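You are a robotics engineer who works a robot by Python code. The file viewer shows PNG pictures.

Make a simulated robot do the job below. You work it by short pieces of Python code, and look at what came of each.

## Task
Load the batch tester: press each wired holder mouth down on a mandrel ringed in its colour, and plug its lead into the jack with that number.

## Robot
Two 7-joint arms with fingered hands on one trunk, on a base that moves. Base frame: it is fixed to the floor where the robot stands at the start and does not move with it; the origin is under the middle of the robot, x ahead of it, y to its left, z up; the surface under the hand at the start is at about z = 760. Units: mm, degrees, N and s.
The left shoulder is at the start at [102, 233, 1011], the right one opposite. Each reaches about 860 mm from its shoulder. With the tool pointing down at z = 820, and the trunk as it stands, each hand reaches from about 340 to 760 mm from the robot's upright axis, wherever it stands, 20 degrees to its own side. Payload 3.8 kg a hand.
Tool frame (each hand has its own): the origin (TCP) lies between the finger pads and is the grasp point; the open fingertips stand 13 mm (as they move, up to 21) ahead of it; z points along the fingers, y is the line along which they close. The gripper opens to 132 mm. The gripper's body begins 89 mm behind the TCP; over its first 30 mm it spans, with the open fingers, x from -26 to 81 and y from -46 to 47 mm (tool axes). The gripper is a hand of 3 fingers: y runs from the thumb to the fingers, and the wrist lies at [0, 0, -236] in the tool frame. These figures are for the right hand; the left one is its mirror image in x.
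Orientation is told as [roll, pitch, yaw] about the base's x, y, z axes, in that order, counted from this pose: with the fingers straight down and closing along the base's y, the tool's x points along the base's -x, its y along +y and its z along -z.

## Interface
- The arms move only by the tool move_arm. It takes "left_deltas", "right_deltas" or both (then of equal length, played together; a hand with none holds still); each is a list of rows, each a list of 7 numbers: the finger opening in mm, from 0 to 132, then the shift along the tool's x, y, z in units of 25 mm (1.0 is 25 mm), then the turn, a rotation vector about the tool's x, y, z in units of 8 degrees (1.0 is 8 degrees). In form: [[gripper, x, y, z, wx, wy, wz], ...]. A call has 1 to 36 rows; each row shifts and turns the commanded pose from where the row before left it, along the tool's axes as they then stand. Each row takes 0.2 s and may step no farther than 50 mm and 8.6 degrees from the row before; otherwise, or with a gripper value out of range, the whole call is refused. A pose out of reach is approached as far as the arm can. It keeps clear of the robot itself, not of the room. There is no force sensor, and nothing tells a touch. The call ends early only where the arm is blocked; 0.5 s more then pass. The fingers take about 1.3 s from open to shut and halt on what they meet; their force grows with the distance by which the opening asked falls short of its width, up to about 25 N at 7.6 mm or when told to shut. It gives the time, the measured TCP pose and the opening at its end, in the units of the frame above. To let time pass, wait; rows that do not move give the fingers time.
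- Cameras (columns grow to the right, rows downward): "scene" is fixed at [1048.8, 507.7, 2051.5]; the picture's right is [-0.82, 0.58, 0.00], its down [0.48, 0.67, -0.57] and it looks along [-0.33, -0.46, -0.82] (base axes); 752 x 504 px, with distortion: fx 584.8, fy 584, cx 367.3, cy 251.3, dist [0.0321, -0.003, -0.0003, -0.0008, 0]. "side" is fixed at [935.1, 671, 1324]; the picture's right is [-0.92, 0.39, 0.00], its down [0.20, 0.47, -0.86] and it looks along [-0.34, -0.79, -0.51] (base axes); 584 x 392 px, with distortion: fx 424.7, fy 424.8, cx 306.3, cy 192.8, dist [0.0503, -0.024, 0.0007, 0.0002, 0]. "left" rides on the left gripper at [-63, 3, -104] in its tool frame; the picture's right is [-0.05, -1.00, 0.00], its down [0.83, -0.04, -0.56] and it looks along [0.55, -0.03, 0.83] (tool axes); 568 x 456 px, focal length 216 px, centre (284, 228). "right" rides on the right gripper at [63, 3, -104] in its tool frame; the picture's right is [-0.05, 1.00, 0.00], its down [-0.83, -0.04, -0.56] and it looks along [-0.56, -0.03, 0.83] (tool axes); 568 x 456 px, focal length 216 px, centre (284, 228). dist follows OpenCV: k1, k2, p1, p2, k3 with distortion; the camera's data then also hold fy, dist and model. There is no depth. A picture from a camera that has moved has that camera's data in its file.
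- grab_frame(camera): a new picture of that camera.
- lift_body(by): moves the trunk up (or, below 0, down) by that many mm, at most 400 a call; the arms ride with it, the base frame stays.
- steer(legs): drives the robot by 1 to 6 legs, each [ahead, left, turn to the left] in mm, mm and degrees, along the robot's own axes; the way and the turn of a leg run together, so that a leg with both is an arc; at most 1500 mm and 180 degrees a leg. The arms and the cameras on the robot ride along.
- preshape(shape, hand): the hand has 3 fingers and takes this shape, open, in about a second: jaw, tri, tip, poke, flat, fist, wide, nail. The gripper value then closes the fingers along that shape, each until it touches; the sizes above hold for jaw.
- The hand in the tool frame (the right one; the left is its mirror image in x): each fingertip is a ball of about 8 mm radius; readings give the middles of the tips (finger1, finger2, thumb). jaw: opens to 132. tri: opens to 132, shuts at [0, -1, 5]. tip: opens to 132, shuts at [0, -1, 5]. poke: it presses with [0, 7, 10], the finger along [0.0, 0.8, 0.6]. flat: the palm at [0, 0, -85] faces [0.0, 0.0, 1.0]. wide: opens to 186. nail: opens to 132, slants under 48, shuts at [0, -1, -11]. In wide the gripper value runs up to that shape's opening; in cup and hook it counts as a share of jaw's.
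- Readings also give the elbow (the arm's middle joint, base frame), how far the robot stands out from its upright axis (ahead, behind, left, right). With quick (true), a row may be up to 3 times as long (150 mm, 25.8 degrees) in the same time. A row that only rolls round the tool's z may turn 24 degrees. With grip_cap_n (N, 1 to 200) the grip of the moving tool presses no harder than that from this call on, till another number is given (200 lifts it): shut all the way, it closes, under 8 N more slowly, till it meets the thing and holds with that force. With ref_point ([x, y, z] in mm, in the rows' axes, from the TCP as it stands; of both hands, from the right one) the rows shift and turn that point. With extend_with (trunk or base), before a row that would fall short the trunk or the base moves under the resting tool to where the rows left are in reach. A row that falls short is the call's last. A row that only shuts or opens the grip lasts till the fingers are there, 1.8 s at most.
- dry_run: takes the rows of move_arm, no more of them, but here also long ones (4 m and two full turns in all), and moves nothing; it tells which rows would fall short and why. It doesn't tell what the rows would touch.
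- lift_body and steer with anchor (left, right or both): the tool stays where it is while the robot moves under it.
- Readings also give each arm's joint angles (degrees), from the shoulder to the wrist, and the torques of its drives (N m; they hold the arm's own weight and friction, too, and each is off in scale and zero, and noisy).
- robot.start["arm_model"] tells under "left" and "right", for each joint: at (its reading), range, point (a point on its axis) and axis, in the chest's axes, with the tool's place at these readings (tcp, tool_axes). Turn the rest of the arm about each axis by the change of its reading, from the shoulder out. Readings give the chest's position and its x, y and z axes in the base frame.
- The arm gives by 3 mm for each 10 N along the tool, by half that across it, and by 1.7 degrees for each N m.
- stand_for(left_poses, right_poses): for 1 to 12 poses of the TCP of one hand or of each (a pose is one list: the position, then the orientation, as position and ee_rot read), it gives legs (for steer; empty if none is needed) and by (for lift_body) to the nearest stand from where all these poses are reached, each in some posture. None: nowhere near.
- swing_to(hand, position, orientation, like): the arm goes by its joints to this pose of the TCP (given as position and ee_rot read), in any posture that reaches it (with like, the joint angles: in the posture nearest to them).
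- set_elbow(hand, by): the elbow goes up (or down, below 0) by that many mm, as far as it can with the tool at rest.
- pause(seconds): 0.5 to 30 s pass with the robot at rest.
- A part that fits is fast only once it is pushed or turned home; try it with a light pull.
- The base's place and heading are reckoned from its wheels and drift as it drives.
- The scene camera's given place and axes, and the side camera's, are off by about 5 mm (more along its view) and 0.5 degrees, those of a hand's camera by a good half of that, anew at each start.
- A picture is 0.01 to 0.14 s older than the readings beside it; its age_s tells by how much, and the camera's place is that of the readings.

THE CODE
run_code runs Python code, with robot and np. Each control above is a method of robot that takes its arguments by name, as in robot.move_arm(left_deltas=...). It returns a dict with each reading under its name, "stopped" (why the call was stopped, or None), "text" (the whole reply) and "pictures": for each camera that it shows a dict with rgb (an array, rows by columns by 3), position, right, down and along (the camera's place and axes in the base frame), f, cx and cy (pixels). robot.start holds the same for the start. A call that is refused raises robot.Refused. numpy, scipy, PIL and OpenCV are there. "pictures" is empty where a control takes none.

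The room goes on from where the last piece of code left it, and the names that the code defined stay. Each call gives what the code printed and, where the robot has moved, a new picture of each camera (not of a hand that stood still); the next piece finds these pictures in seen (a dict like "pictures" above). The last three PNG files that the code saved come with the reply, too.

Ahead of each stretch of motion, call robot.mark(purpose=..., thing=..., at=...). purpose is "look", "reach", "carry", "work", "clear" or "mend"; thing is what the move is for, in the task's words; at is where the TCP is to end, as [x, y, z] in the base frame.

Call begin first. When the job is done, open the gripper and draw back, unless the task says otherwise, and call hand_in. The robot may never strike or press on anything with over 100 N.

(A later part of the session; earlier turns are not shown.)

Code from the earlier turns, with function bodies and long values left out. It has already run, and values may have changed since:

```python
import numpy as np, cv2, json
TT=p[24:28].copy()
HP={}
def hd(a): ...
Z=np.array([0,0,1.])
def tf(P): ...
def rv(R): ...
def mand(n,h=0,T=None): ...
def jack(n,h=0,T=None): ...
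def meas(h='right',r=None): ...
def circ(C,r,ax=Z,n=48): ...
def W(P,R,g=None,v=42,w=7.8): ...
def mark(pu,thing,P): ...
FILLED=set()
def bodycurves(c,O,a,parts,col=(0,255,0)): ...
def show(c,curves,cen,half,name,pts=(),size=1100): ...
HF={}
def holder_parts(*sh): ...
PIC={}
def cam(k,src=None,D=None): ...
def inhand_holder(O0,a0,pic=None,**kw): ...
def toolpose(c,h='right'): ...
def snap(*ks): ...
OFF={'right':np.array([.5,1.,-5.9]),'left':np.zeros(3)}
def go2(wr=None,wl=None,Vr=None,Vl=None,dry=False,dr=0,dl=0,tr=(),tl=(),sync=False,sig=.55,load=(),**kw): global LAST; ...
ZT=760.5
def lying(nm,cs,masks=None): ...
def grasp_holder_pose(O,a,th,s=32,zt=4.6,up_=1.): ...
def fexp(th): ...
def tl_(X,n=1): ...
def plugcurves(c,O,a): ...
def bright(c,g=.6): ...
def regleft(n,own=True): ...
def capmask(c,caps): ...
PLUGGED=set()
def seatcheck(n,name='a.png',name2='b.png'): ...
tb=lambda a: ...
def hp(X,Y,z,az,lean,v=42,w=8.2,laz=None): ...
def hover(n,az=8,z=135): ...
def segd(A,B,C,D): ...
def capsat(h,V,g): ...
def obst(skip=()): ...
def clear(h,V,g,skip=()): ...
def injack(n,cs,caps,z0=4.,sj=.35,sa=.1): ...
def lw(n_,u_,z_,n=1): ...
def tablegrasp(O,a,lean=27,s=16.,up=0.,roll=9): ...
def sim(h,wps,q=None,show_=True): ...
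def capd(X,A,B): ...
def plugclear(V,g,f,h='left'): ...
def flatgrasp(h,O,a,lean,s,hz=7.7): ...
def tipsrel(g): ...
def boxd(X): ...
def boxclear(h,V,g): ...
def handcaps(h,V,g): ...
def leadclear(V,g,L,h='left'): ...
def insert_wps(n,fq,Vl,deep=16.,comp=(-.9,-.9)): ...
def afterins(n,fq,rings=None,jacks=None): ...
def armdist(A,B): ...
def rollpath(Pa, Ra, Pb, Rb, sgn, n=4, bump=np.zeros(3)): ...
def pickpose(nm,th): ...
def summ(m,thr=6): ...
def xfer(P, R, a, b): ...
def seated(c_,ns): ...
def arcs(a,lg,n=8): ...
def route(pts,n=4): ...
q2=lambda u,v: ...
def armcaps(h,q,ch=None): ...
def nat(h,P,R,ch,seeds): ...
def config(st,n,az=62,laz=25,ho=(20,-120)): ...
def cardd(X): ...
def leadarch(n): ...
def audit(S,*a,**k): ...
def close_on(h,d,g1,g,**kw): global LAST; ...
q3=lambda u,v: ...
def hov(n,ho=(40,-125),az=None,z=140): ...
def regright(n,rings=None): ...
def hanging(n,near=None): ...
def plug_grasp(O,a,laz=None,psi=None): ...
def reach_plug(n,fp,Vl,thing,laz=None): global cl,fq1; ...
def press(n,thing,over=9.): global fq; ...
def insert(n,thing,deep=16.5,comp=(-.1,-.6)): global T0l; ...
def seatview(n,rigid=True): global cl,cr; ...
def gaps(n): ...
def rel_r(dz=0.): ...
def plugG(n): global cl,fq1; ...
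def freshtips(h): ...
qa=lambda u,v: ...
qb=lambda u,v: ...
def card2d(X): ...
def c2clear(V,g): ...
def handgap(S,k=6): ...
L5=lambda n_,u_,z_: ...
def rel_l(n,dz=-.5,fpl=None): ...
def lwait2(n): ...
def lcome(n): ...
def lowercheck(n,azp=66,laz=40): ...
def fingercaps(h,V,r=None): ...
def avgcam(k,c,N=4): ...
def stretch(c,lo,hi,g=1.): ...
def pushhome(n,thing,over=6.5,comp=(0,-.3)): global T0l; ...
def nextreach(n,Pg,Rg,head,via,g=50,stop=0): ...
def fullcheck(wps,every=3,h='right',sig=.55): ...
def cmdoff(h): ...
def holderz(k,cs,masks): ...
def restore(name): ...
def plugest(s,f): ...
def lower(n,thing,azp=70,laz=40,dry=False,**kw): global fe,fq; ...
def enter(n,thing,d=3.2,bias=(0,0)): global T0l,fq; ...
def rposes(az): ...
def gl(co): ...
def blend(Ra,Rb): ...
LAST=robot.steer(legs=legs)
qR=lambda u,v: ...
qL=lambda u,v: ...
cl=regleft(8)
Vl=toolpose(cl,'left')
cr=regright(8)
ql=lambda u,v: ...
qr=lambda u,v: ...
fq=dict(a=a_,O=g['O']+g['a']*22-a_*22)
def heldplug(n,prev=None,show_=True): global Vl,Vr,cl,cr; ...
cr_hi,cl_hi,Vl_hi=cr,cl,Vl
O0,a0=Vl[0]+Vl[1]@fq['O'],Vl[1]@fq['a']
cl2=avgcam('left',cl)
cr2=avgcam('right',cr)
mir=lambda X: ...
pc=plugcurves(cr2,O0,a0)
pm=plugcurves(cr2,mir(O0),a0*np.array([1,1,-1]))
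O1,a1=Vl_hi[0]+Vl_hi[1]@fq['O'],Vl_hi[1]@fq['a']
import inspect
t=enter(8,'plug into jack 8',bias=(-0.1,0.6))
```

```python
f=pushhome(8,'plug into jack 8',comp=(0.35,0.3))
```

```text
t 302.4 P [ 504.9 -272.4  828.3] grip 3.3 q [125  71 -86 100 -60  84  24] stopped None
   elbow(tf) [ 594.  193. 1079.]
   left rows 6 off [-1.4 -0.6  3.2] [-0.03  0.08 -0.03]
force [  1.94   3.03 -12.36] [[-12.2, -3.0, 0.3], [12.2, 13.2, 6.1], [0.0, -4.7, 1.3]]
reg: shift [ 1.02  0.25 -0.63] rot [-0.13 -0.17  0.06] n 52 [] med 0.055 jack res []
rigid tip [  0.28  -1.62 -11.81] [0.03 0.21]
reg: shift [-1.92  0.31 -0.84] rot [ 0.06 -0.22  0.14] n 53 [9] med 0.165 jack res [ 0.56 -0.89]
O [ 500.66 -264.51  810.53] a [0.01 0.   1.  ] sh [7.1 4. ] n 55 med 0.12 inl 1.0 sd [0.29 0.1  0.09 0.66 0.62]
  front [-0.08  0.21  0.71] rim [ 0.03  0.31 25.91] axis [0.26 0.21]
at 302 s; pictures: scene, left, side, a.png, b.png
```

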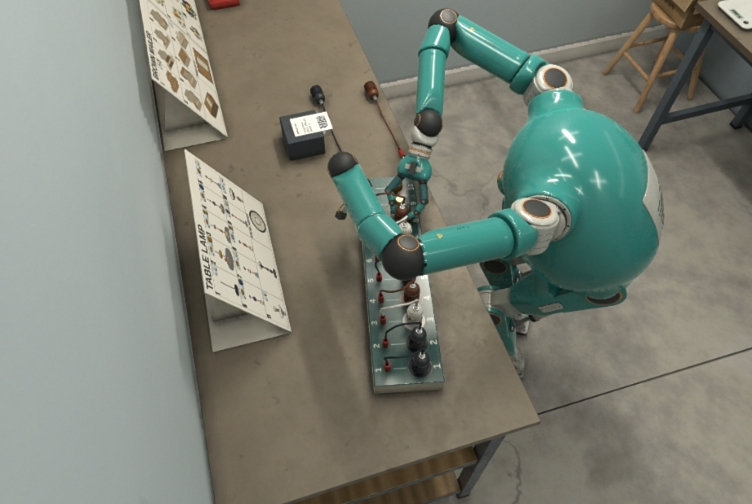

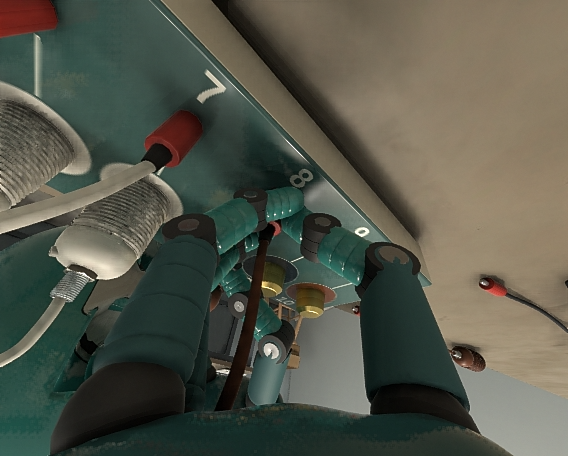

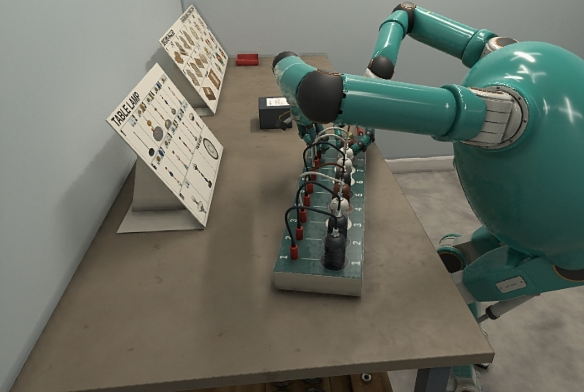

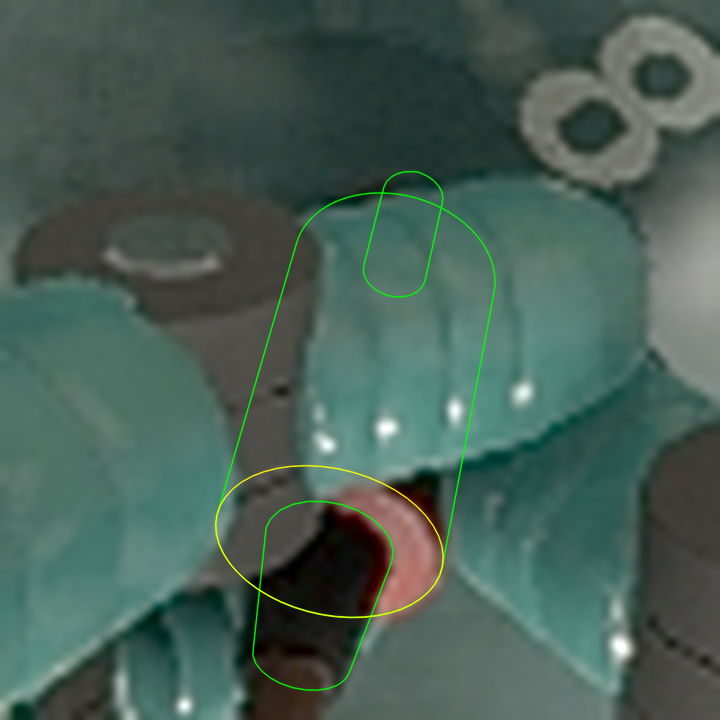

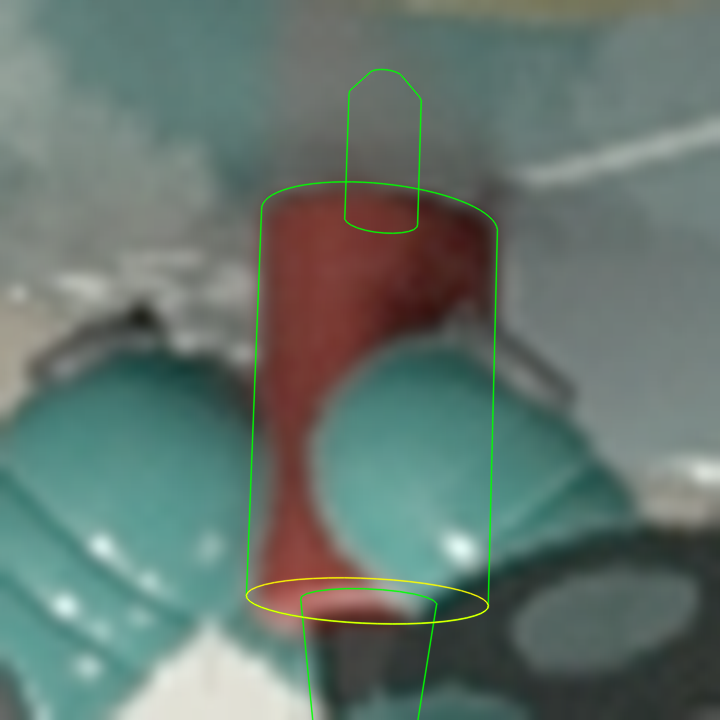

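```python
PLUGGED.add(8)
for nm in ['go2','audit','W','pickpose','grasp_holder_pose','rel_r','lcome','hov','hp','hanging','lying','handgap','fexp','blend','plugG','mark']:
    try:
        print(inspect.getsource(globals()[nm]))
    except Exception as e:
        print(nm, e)
print(HF.get('K4'), HP.get('B3'), HP.get('K4'))
print(tf(meas()[0]), tf(meas('left')[0]))
```

```text
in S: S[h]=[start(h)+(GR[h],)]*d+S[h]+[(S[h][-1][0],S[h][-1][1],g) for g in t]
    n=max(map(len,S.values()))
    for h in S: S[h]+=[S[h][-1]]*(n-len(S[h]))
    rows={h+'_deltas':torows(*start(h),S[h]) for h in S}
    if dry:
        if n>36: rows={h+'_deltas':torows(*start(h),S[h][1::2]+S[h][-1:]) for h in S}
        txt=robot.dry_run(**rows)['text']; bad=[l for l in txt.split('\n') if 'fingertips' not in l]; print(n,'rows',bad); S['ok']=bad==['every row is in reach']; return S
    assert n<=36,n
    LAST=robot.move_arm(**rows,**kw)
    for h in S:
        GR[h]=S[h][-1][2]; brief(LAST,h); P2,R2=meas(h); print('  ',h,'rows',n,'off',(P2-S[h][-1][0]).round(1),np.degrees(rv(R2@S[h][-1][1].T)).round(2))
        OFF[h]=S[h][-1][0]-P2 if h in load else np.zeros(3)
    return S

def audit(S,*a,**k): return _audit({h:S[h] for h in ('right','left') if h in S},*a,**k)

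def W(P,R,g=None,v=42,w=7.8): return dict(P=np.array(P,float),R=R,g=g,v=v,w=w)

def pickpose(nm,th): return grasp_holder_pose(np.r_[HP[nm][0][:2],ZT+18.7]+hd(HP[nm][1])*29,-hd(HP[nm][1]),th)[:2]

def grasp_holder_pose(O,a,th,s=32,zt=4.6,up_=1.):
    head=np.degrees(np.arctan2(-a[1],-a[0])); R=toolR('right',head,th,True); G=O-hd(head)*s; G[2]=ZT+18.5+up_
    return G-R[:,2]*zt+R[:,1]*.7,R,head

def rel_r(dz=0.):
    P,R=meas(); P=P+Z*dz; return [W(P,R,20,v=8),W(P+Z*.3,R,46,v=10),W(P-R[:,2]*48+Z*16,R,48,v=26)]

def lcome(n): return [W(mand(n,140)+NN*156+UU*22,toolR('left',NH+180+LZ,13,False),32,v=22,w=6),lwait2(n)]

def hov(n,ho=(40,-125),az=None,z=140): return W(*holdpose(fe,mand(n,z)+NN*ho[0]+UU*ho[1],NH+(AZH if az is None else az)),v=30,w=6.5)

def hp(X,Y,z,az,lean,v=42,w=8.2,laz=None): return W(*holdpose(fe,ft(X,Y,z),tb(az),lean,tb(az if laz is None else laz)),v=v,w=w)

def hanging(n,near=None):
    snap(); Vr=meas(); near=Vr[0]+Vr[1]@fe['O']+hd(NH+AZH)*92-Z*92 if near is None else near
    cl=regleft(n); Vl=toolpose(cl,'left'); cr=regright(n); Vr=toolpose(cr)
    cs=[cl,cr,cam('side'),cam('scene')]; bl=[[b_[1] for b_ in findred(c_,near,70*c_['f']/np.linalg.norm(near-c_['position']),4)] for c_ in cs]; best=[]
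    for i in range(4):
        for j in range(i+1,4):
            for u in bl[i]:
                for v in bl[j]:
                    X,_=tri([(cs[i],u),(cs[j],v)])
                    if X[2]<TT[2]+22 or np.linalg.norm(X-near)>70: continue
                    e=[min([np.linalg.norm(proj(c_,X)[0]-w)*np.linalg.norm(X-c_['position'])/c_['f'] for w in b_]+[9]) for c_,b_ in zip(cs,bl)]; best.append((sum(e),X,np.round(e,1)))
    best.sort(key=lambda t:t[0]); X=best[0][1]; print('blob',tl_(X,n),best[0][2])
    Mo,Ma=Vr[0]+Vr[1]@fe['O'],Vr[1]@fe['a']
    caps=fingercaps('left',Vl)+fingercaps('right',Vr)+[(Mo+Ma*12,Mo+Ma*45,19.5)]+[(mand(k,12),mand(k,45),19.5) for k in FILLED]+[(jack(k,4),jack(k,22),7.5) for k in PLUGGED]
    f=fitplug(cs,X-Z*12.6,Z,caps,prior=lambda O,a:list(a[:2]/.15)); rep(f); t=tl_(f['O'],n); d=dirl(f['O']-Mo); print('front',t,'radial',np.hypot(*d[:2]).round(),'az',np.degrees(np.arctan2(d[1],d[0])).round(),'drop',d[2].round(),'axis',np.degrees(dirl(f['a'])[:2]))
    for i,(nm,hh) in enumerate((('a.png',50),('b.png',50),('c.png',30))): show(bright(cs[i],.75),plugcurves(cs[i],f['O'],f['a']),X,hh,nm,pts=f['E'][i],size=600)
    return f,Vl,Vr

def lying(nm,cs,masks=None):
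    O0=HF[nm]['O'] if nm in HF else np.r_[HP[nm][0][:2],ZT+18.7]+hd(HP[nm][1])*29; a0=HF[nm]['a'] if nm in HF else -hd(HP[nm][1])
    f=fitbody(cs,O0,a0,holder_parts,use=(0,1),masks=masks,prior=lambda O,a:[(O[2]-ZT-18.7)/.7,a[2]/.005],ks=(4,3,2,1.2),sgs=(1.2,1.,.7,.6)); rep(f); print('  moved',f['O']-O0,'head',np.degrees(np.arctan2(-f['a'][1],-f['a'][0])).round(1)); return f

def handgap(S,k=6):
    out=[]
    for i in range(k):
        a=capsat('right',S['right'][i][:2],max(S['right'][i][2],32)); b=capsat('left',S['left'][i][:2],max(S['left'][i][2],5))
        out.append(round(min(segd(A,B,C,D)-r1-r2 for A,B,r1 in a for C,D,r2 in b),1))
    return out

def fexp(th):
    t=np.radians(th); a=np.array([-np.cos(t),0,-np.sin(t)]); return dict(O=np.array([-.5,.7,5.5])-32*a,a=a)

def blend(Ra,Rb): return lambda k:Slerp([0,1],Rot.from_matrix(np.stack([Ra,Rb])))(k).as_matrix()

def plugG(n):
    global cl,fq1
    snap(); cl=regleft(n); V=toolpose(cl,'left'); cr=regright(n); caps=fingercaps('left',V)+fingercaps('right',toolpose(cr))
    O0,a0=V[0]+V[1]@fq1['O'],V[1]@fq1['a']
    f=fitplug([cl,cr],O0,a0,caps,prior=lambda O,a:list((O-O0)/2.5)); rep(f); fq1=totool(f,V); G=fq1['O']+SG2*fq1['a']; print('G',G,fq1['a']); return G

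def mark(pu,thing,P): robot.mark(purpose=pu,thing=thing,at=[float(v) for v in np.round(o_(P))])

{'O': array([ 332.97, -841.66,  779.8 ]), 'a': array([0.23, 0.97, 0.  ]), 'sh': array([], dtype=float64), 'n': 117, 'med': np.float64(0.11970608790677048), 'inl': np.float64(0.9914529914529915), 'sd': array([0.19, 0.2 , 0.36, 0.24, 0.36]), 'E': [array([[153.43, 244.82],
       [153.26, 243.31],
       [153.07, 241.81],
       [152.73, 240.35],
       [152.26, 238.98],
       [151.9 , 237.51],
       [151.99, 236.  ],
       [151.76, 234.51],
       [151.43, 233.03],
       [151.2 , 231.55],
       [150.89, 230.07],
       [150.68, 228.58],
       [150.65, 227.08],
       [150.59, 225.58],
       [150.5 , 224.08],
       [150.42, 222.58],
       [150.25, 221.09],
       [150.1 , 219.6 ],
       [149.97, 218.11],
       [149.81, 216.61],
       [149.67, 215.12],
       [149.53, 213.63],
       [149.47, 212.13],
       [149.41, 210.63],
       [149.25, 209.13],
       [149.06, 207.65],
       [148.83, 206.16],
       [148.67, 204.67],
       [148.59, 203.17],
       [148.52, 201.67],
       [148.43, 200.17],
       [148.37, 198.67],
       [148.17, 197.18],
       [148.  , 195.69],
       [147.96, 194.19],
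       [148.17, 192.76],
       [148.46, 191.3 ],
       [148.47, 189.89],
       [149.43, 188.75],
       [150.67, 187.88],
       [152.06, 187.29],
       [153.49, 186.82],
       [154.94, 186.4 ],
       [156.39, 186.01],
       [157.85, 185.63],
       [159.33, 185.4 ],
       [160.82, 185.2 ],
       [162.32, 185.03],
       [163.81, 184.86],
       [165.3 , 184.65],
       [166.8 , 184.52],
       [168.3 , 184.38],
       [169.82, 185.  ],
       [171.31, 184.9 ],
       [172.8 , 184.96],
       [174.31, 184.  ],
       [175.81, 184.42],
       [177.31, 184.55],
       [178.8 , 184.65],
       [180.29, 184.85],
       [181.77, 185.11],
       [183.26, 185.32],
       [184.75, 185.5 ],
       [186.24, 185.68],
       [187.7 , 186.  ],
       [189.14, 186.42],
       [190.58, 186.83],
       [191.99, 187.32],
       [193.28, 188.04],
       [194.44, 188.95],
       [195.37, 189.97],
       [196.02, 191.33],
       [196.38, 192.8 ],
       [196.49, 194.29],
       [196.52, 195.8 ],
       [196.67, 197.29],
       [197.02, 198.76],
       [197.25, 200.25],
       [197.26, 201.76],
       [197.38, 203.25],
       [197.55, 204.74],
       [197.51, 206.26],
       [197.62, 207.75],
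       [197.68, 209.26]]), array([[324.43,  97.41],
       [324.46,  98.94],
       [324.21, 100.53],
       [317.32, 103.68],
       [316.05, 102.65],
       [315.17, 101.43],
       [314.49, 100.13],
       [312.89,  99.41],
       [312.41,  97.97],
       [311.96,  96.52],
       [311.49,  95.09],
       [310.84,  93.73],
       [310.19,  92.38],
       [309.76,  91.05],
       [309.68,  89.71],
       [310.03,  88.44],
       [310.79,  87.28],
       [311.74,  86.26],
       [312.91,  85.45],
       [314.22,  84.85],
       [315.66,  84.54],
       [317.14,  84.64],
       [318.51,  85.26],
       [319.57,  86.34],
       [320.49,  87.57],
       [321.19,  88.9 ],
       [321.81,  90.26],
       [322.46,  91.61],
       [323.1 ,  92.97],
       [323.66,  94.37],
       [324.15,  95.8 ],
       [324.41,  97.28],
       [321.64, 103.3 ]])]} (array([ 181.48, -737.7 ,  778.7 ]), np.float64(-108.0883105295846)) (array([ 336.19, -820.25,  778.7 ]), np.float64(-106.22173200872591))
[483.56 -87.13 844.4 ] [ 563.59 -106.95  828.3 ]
at 302 s; pictures: none, as the robot has not moved
```

```python
for h in ('right','left'): OFF[h]=cmdoff(h); print(h,OFF[h])
Pg,Rg,head=grasp_holder_pose(HF['K4']['O'],HF['K4']['a'],42); print(tf(Pg),head)
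R0_=meas()[1]; print('right tool z',R0_[:,2],'angle to go',np.degrees(np.linalg.norm(rv(Rg@R0_.T))))
print([np.round(tf(mand(k)),0) for k in (8,9,10)],[np.round(tf(jack(k)),0) for k in (8,9,10)])
```

```text
right [ 0.31 -1.55 -6.94]
left [ 1.6   1.74 -5.41]
[ 568.69 -666.64  783.42] -103.53688507027275
right tool z [ 0.61  0.41 -0.68] angle to go 97.0411387112088
[array([485., -84., 810.]), array([ 472., -143.,  810.]), array([ 458., -201.,  810.])] [array([ 557., -101.,  810.]), array([ 544., -159.,  810.]), array([ 530., -218.,  810.])]
at 302 s; pictures: scene, side
```

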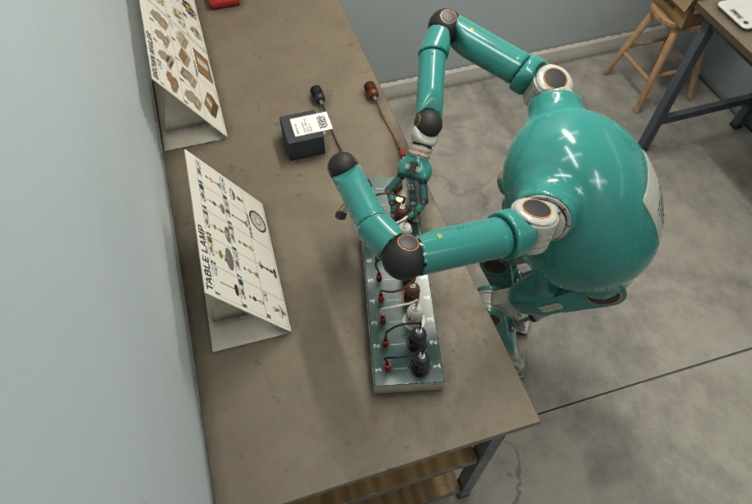

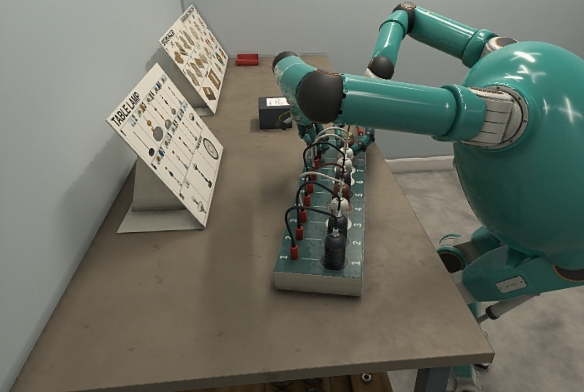

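```python
wr,wl=nextreach(8,Pg,Rg,head,via=[(462,-215,900,.18),(480,-380,918,.58),(535,-560,892,.95)],stop=1)
wl[1]['g']=26; wl[2]['g']=wl[3]['g']=35
S=go2(wr,wl,dry=True,sig=.9); audit(S,every=2); print(handgap(S,8))
for i in range(9):
    P,R,g=S['left'][i]; print(i,np.round(tl_(P,8),1),round(g,1),'|',np.round(tl_(S['right'][i][0],8),1),round(S['right'][i][2],1))
# clearance from the label box
def boxd(P):
    t=tf(P); lo=np.array([545,-545,760]); hi=np.array([695,-435,836]); return np.linalg.norm(np.maximum(np.maximum(lo-t,t-hi),0))
def boxclear(S,h='right'):
    return [round(min(boxd(A+t*(B-A))-r for A,B,r in capsat(h,s[:2],max(s[2],10)) for t in np.linspace(0,1,5))) for s in S[h]]
print(boxclear(S))
```

```text
23 rows ['every row is in reach']
0 arms 19  | r [484 -88 839] q[ 131   51  -93  124 -110   29  125] card 338 lead -11 e 0 | l [ 564 -105  824] q[124  71 -86 100 -61  83  24] card 221 lead -33 e 0
2 arms 20  | r [482 -89 847] q[ 131   52  -92  125 -109   30  123] card 336 lead -11 e 0 | l [ 563 -106  828] q[125  71 -86 100 -61  83  25] card 224 lead -35 e 0
4 arms 40  | r [ 470 -108  874] q[134  57 -91 127 -99  31 116] card 351 lead 10 e 0 | l [ 565 -101  834] q[125  72 -86 100 -60  84  24] card 225 lead -34 e 0
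6 arms 83  | r [ 462 -165  896] q[139  64 -91 124 -77  39  92] card 365 lead 55 e 0 | l [581 -92 864] q[128  74 -85  99 -59  88  23] card 229 lead -21 e 0
8 arms 130  | r [ 465 -240  903] q[140  66 -90 115 -67  57  72] card 363 lead 123 e 0 | l [595 -92 914] q[133  77 -83  99 -60  90  25] card 251 lead -1 e 0
10 arms 171  | r [ 472 -305  910] q[142  64 -91 106 -68  72  60] card 360 lead 176 e 0 | l [604 -98 950] q[136  75 -82  94 -59  94  25] card 264 lead 18 e 0
12 arms 209  | r [ 481 -371  915] q[144  62 -94  98 -74  83  48] card 362 lead 227 e 0 | l [ 605 -100  955] q[137  75 -82  93 -59  95  25] card 265 lead 20 e 0
14 arms 234  | r [ 499 -443  909] q[144  58 -98  90 -83  88  36] card 365 lead 274 e 0 | l [ 605 -100  955] q[137  75 -82  93 -59  95  25] card 265 lead 20 e 0
16 arms 240  | r [ 522 -519  897] q[ 142   54 -103   81  -94   89   24] card 368 lead 292 e 0 | l [ 605 -100  955] q[137  75 -82  93 -59  95  25] card 265 lead 20 e 0
18 arms 263  | r [ 544 -585  875] q[ 137   51 -107   71 -102   84   15] card 375 lead 309 e 0 | l [ 605 -100  955] q[137  75 -82  93 -59  95  25] card 265 lead 20 e 0
20 arms 298  | r [ 561 -637  842] q[ 131   47 -108   58 -106   78    8] card 377 lead 341 e 0 | l [ 605 -100  955] q[137  75 -82  93 -59  94  25] card 265 lead 20 e 0
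22 arms 314  | r [ 568 -657  829] q[ 129   45 -107   51 -107   76    4] card 374 lead 352 e 0 | l [ 605 -100  955] q[137  75 -82  93 -59  94  25] card 265 lead 20 e 0
{'right card': 337, 'right leads': -12, 'right -err': 0, 'left card': 221, 'left leads': -36, 'left -err': 0, 'arms': 19}
[np.float64(22.1), np.float64(21.6), np.float64(22.0), np.float64(29.1), np.float64(49.1), np.float64(78.1), np.float64(106.7), np.float64(133.8)]
0 [81.9 -2.5 14. ] 0.0 | [-0.1 -4.  28.8] 20.0
1 [81.5 -3.2 16. ] 0.0 | [-0.6 -3.8 31.7] 20.0
2 [80.8 -3.3 17.7] 17.2 | [-1.8 -5.3 36.7] 35.1
3 [80.4 -2.  19.4] 29.2 | [ -5.1 -12.   47.5] 46.4
4 [82.1  1.4 24.6] 34.8 | [ -9.5 -26.   64.1] 47.3
5 [87.7  7.4 36.2] 35.0 | [-10.1 -49.6  78.3] 48.2
6 [95.  13.6 54.4] 35.0 | [ -4.2 -84.   85.7] 49.0
7 [101.9  17.2  77.9] 33.5 | [   5.1 -121.6   89.6] 49.8
8 [108.4  17.5 103.7] 32.0 | [  15.3 -156.1   93. ] 50.0
[281, 282, 281, 276, 269, 255, 232, 207, 185, 162, 137, 114, 94, 76, 66, 59, 52, 43, 46, 52, 58, 58, 58]
at 302 s; pictures: scene, side
```

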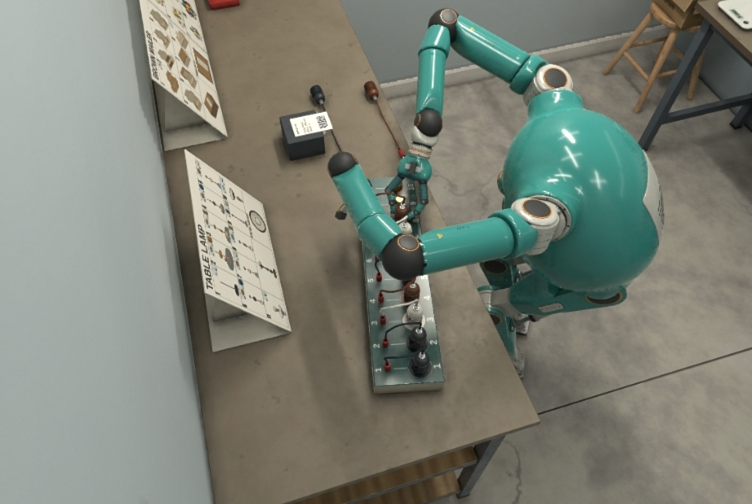

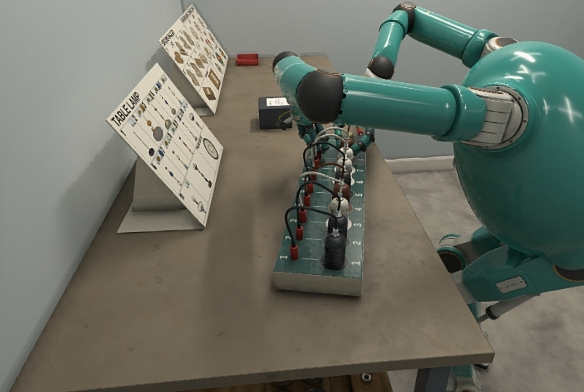

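```python
S=go2(wr,wl,dry=True); audit(S,every=0); print(handgap(S,8))
for i in range(10):
    P,R,g=S['left'][i]; print(i,np.round(tl_(P,8),1),round(g,1),'|',np.round(tl_(S['right'][i][0],8),1),round(S['right'][i][2],1))
print(boxclear(S)); print(np.round(tl_(meas('left')[0],8),1),np.round(tl_(meas()[0],8),1))
print(np.round([tf(s[0]) for s in S['right']]).astype(int).tolist())
```

```text
22 rows ['every row is in reach']
{'right card': 334, 'right leads': -13, 'right -err': 0, 'left card': 222, 'left leads': -37, 'left -err': 0, 'arms': 19}
[np.float64(21.9), np.float64(21.0), np.float64(21.7), np.float64(36.1), np.float64(61.1), np.float64(95.7), np.float64(121.6), np.float64(150.3)]
0 [81.8 -2.9 14.7] 0.0 | [-0.2 -3.9 29.7] 20.0
1 [81.2 -3.8 17.5] 8.1 | [-0.9 -3.3 33.6] 26.0
2 [80.4 -3.1 18.2] 26.5 | [-2.4 -6.1 38.9] 46.0
3 [79.7 -1.4 19.8] 32.1 | [ -7.7 -17.   55.6] 46.9
4 [83.4  3.5 27.8] 35.0 | [-12.7 -33.5  74.7] 47.7
5 [91.4 11.3 42.9] 35.0 | [ -9.1 -64.5  84.4] 48.6
6 [98.7 16.6 63.9] 34.3 | [   0.2 -104.4   88. ] 49.4
7 [104.8  18.6  90. ] 32.8 | [  10.2 -141.2   91.3] 50.0
8 [111.5  17.3 116.2] 32.0 | [  20.7 -172.6   94.8] 50.0
9 [117.8  13.4 137.8] 32.0 | [  31.3 -203.    98.3] 50.0
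[281, 283, 279, 274, 267, 246, 218, 195, 173, 149, 125, 105, 86, 70, 62, 56, 49, 44, 48, 57, 58, 58]
[81.5 -4.4 18.5] [-1.  -3.  34.6]
[[484, -88, 839], [484, -87, 843], [481, -90, 849], [474, -99, 865], [465, -114, 884], [462, -145, 894], [462, -186, 898], [463, -224, 901], [467, -257, 905], [470, -289, 908], [474, -321, 912], [477, -353, 915], [483, -387, 916], [493, -424, 912], [505, -462, 906], [516, -499, 901], [528, -537, 895], [538, -570, 884], [548, -598, 867], [557, -626, 850], [565, -649, 835], [568, -657, 829]]
at 302 s; pictures: scene, side
```

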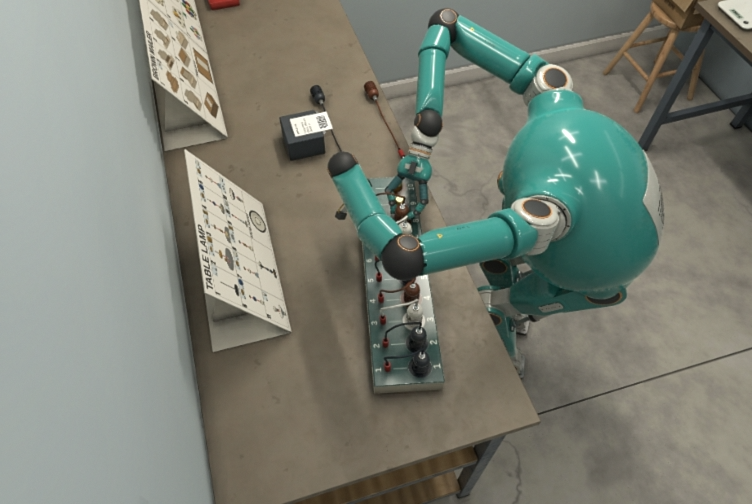

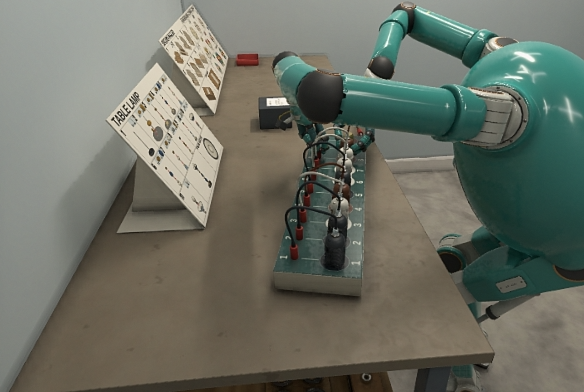

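```python
wl[2]['v']=1.6
mark('reach','black holder',Pg); S=go2(wr,wl)
snap(); c=cam('right'); old=HF['K4']; HF['K4']=lying('K4',[c]); f=HF['K4']
show(bright(c,.7),bodycurves(c,f['O'],f['a'],holder_parts()),f['O']+f['a']*25,90,'a.png',pts=f['E'][0],size=800)
cl=regleft(8); caps=fingercaps('left',toolpose(cl,'left'))+[(mand(k,12),mand(k,45),19.5) for k in FILLED]
for k in (7,8): print(k); injack(k,[cl],caps,z0=1.)
show(bright(cl,.7),plugcurves(cl,jack(8),Z)+plugcurves(cl,jack(7),Z)+bodycurves(cl,mand(8),Z,holder_parts()),jack(8,10),90,'b.png',size=900)
```

```text
t 307.2 P [ 341.  -797.9  833.3] grip 49.2 q [ 132   44 -113   52 -102   74    5] stopped None
   elbow(tf) [ 265. -453. 1071.]
   right rows 22 off [-1.9 -0.2  3.9] [-0.09  0.48 -0.3 ]
t 307.2 P [ 546.6 -278.9  953.9] grip 34.1 q [138  75 -83  93 -58  95  24] stopped None
   elbow(tf) [ 575.  207. 1123.]
   left rows 22 off [ 0.3 -1.  -0.9] [ 0.23  0.27 -0.23]
O [ 330.02 -841.15  777.67] a [ 0.26  0.97 -0.01] sh [] n 179 med 0.22 inl 0.88 sd [0.09 0.11 0.29 0.27 0.14]
  moved [-2.95  0.5  -2.13] head -104.8
reg: shift [ 0.66  0.04 -0.29] rot [-0.18 -0.12  0.14] n 70 [9] med 0.055 jack res [ 0.   -0.07]
7
O [ 531.46 -213.07  810.39] a [-0.01  0.01  1.  ] sh [7.1 4. ] n 57 med 0.11 inl 1.0 sd [0.3  0.16 0.91 0.37 0.88]
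  front [0.28 0.17 0.56] rim [-0.02  0.42 25.76] axis [-0.68  0.57]
8
O [ 500.56 -264.48  811.99] a [0.02 0.01 1.  ] sh [7.1 4. ] n 46 med 0.12 inl 1.0 sd [0.37 0.18 1.17 1.04 1.45]
  front [-0.19  0.18  2.16] rim [ 0.14  0.66 27.35] axis [0.73 1.08]
at 307 s; pictures: scene, right, left, side, a.png, b.png
```

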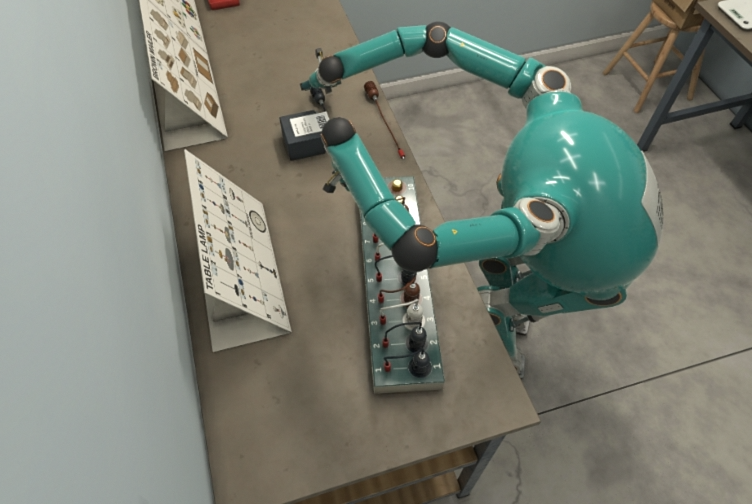

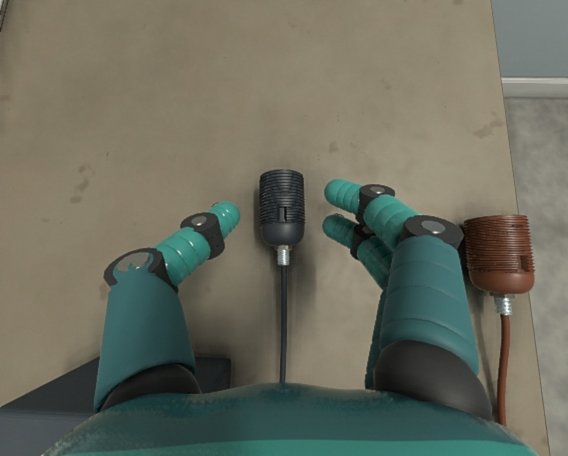

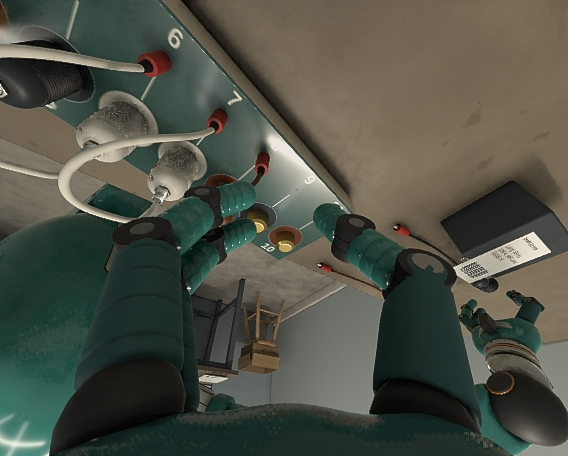

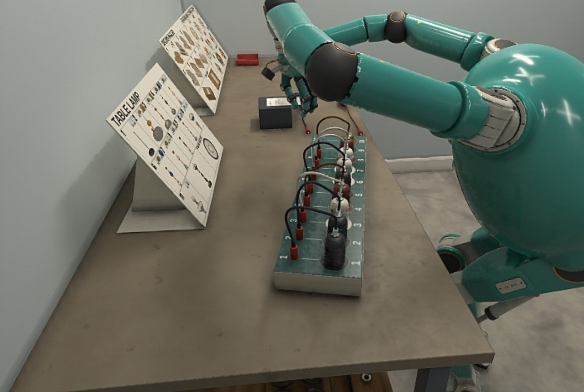

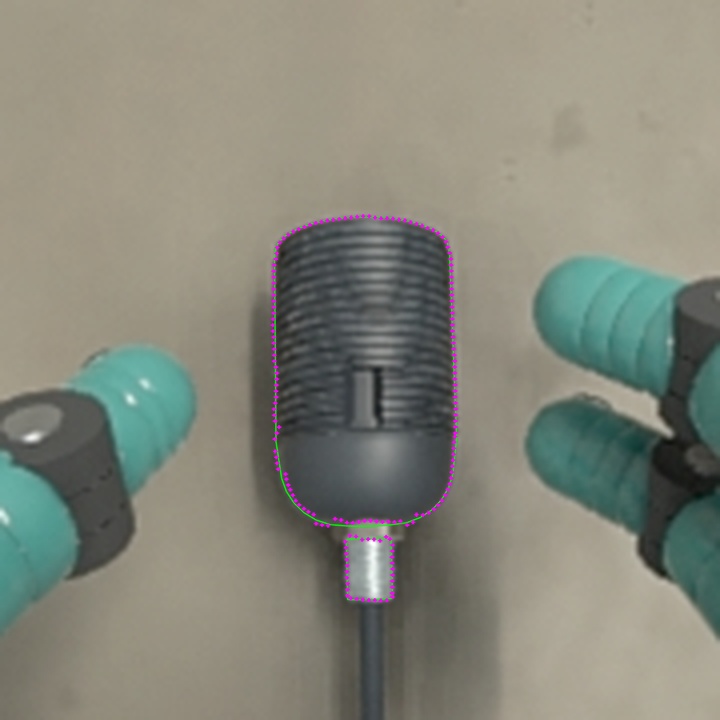

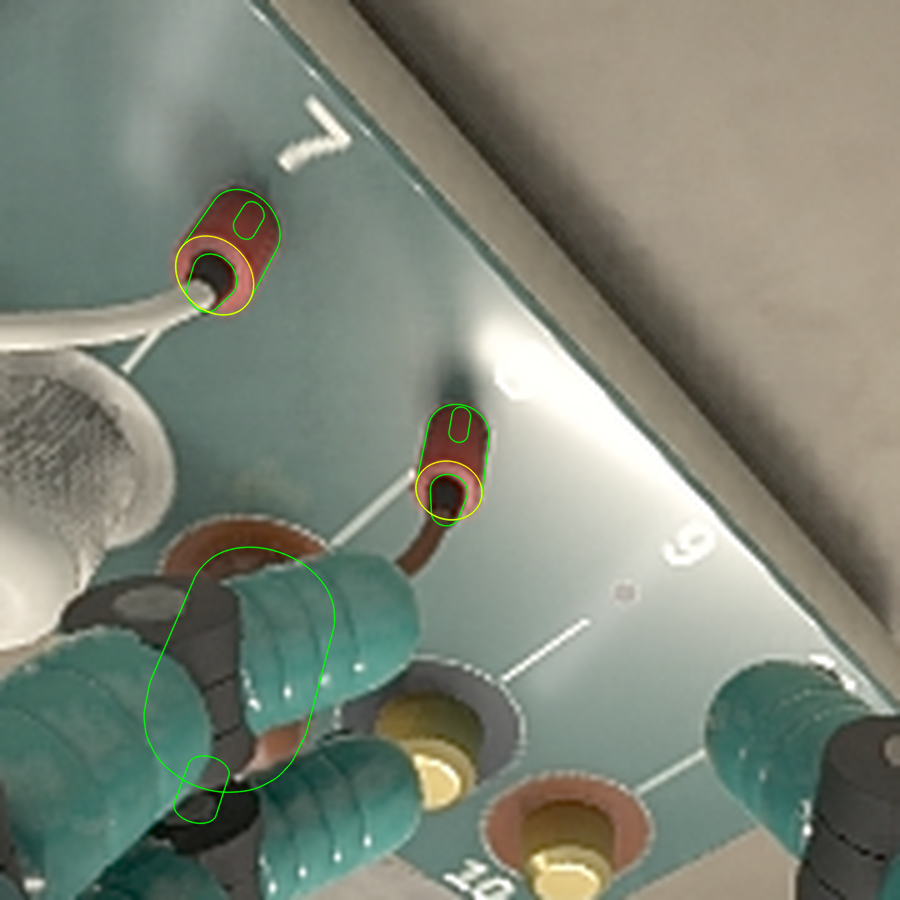

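```python
for h in ('right','left'): print(h,cmdoff(h))
c=cam('right'); HF['B3']=dict(O=np.r_[HP['B3'][0][:2],ZT+18.7]+hd(HP['B3'][1])*21.5,a=-hd(HP['B3'][1]))
m=capmask(c,fingercaps('right',toolpose(c)))
f=lying('B3',[c,cam('scene')],masks=[m,None]); print(tf(f['O']))
show(bright(c,.7),bodycurves(c,f['O'],f['a'],holder_parts()),f['O']+f['a']*25,80,'a.png',pts=f['E'][0],size=800); fB3=f
Pg,Rg,head=grasp_holder_pose(HF['K4']['O'],HF['K4']['a'],42); Pg=Pg-3*Rg[:,1]; print(Pg,meas()[0],np.degrees(rv(Rg@meas()[1].T)))
```

```text
right [0.01 1.03 0.07]
left [-0.32  0.37  0.73]
O [ 175.11 -757.81  777.76] a [0.31 0.95 0.  ] sh [] n 243 med 0.34 inl 0.78 sd [0.3  0.12 0.28 0.27 0.25]
  moved [ 0.31  0.32 -1.44] head -107.8
[ 396.05 -669.39  777.76]
[ 341.21 -807.83  783.42] [ 340.99 -797.9   833.3 ] [ 0.09 -0.48 -0.98]
at 307 s; pictures: scene, side, a.png
```

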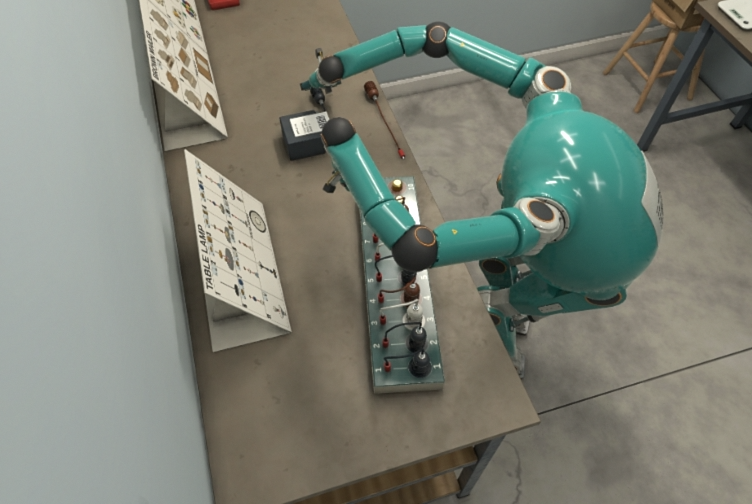

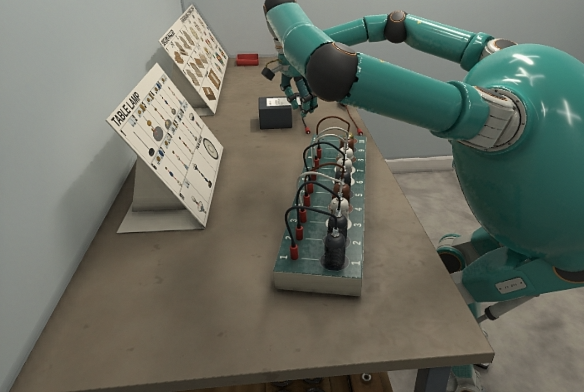

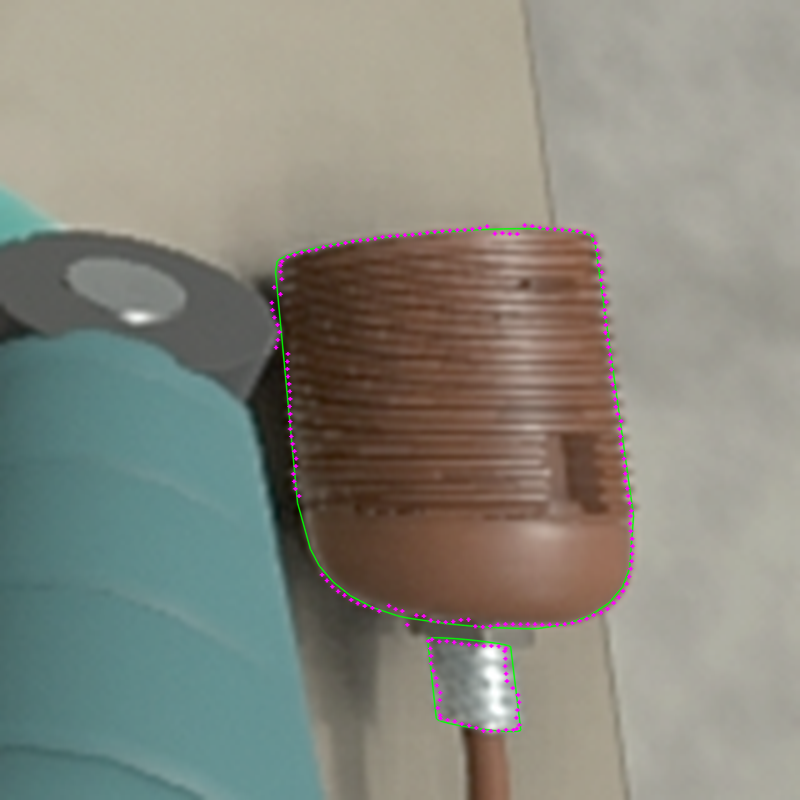

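```python
HF['B3']=fB3
mark('reach','black holder',Pg); S=go2([W(Pg,Rg,50,v=15)])
snap(); f=inhand_holder(fexp(42)['O'],fexp(42)['a'],pic=PIC['right'],sa=.03); G=f['O']+32*f['a']; print('G',G,LAST['right_fingertips'])
```

```text
t 308.5 P [ 341.6 -806.4  783.2] grip 49.2 q [ 127   42 -114   47 -103   70    6] stopped None
   elbow(tf) [ 279. -452. 1039.]
   right rows 5 off [ 0.4  1.4 -0.2] [-0.39  0.1   0.48]
O [24.63  2.15 26.93] a [-0.75 -0.01 -0.66] sh [] n 256 med 0.22 inl 0.89 sd [0.17 0.05 0.23 0.32 0.42]
theta 41.3 G [0.6  1.89 5.79]
G [0.6  1.89 5.79] [[11.3, 33.2, 5.2], [-11.5, 33.2, 5.1], [0.3, -33.7, 3.8]]
at 309 s; pictures: scene, right, side, a.png
```

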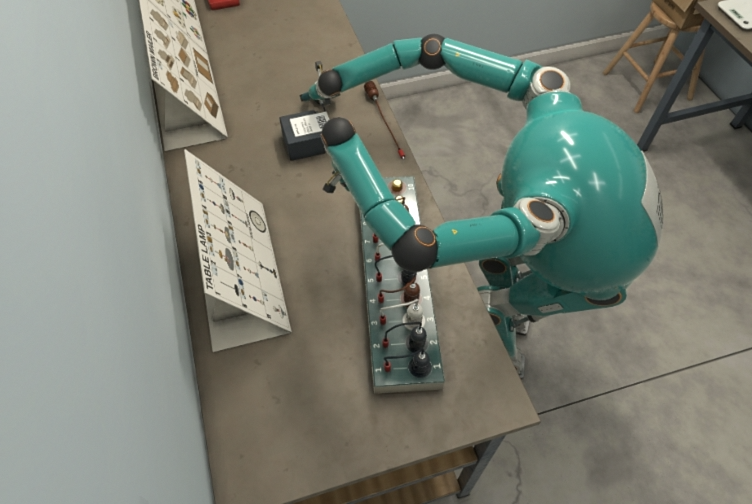

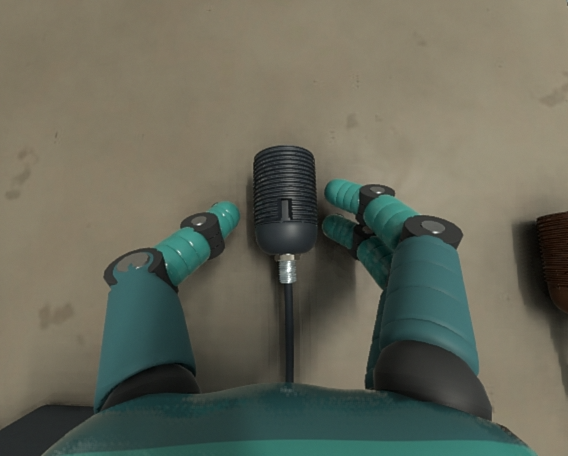

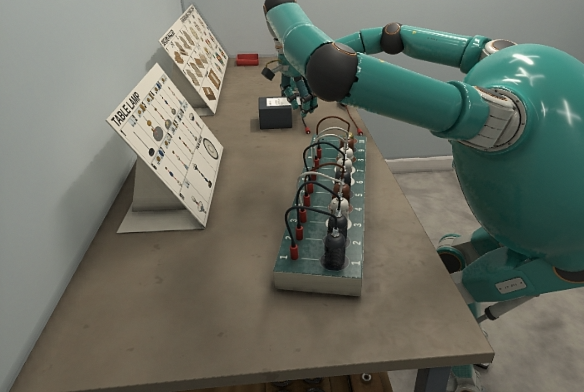

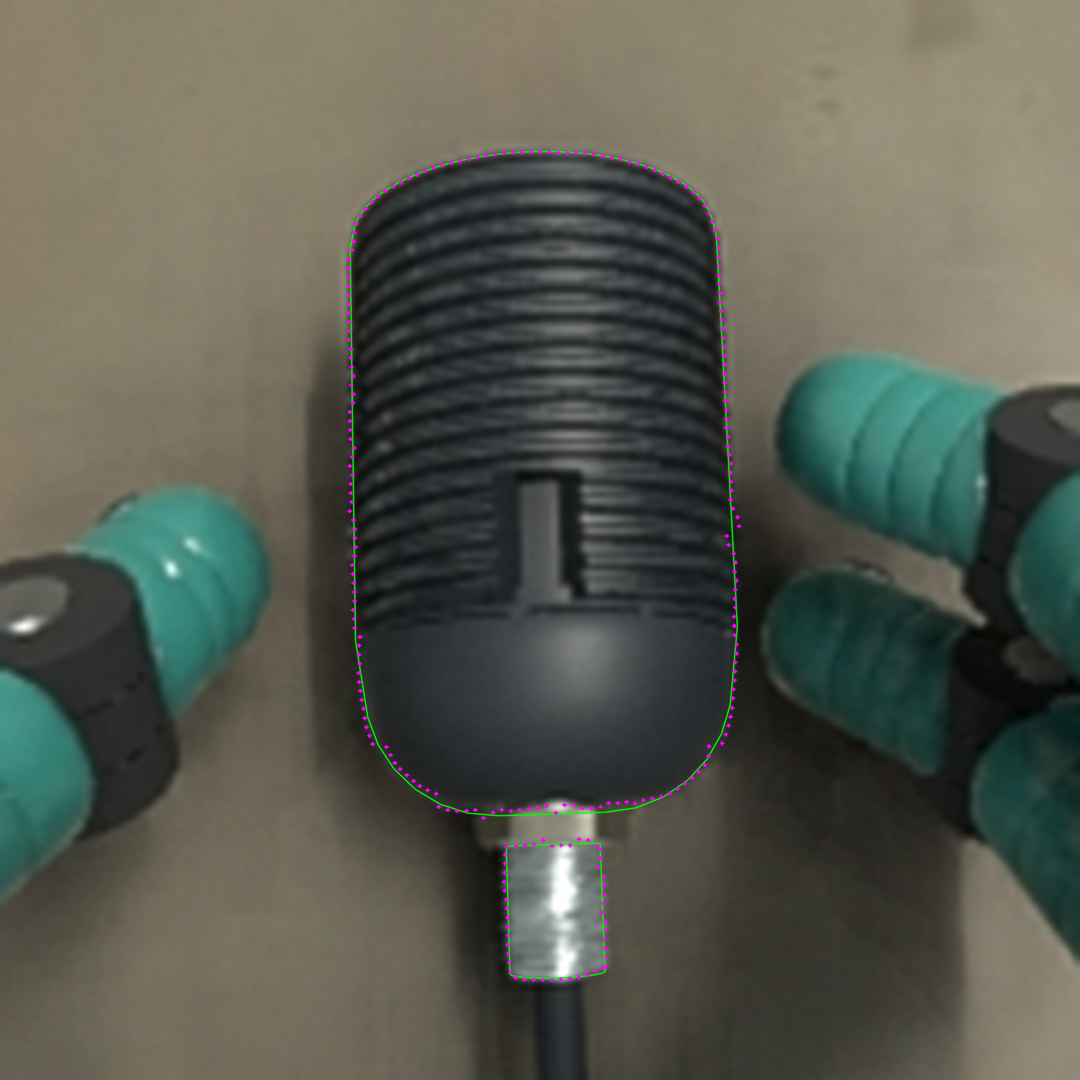

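```python
close_on('right',G-np.array([0,.5,4.3]),44,20,grip_cap_n=13)
snap(); f=inhand_holder(fexp(42)['O'],fexp(42)['a'],pic=PIC['right'],sa=.06); fe=dict(O=f['O'],a=f['a']); print(fe)
```

```text
t 309.8 P [ 338.9 -808.4  782.2] grip 32.7 q [ 127   42 -114   47 -103   70    6] stopped None
   elbow(tf) [ 276. -452. 1038.]
   [[11.6, 23.8, 4.7], [-11.6, 24.0, 4.8], [-1.1, -23.4, 4.5]]
O [22.92  1.49 25.45] a [-0.75 -0.01 -0.66] sh [] n 255 med 0.31 inl 0.83 sd [0.18 0.06 0.22 0.33 0.43]
theta 41.6 G [-1.02  1.27  4.21]
{'O': array([22.92,  1.49, 25.45]), 'a': array([-0.75, -0.01, -0.66])}
at 310 s; pictures: scene, right, side, a.png
```

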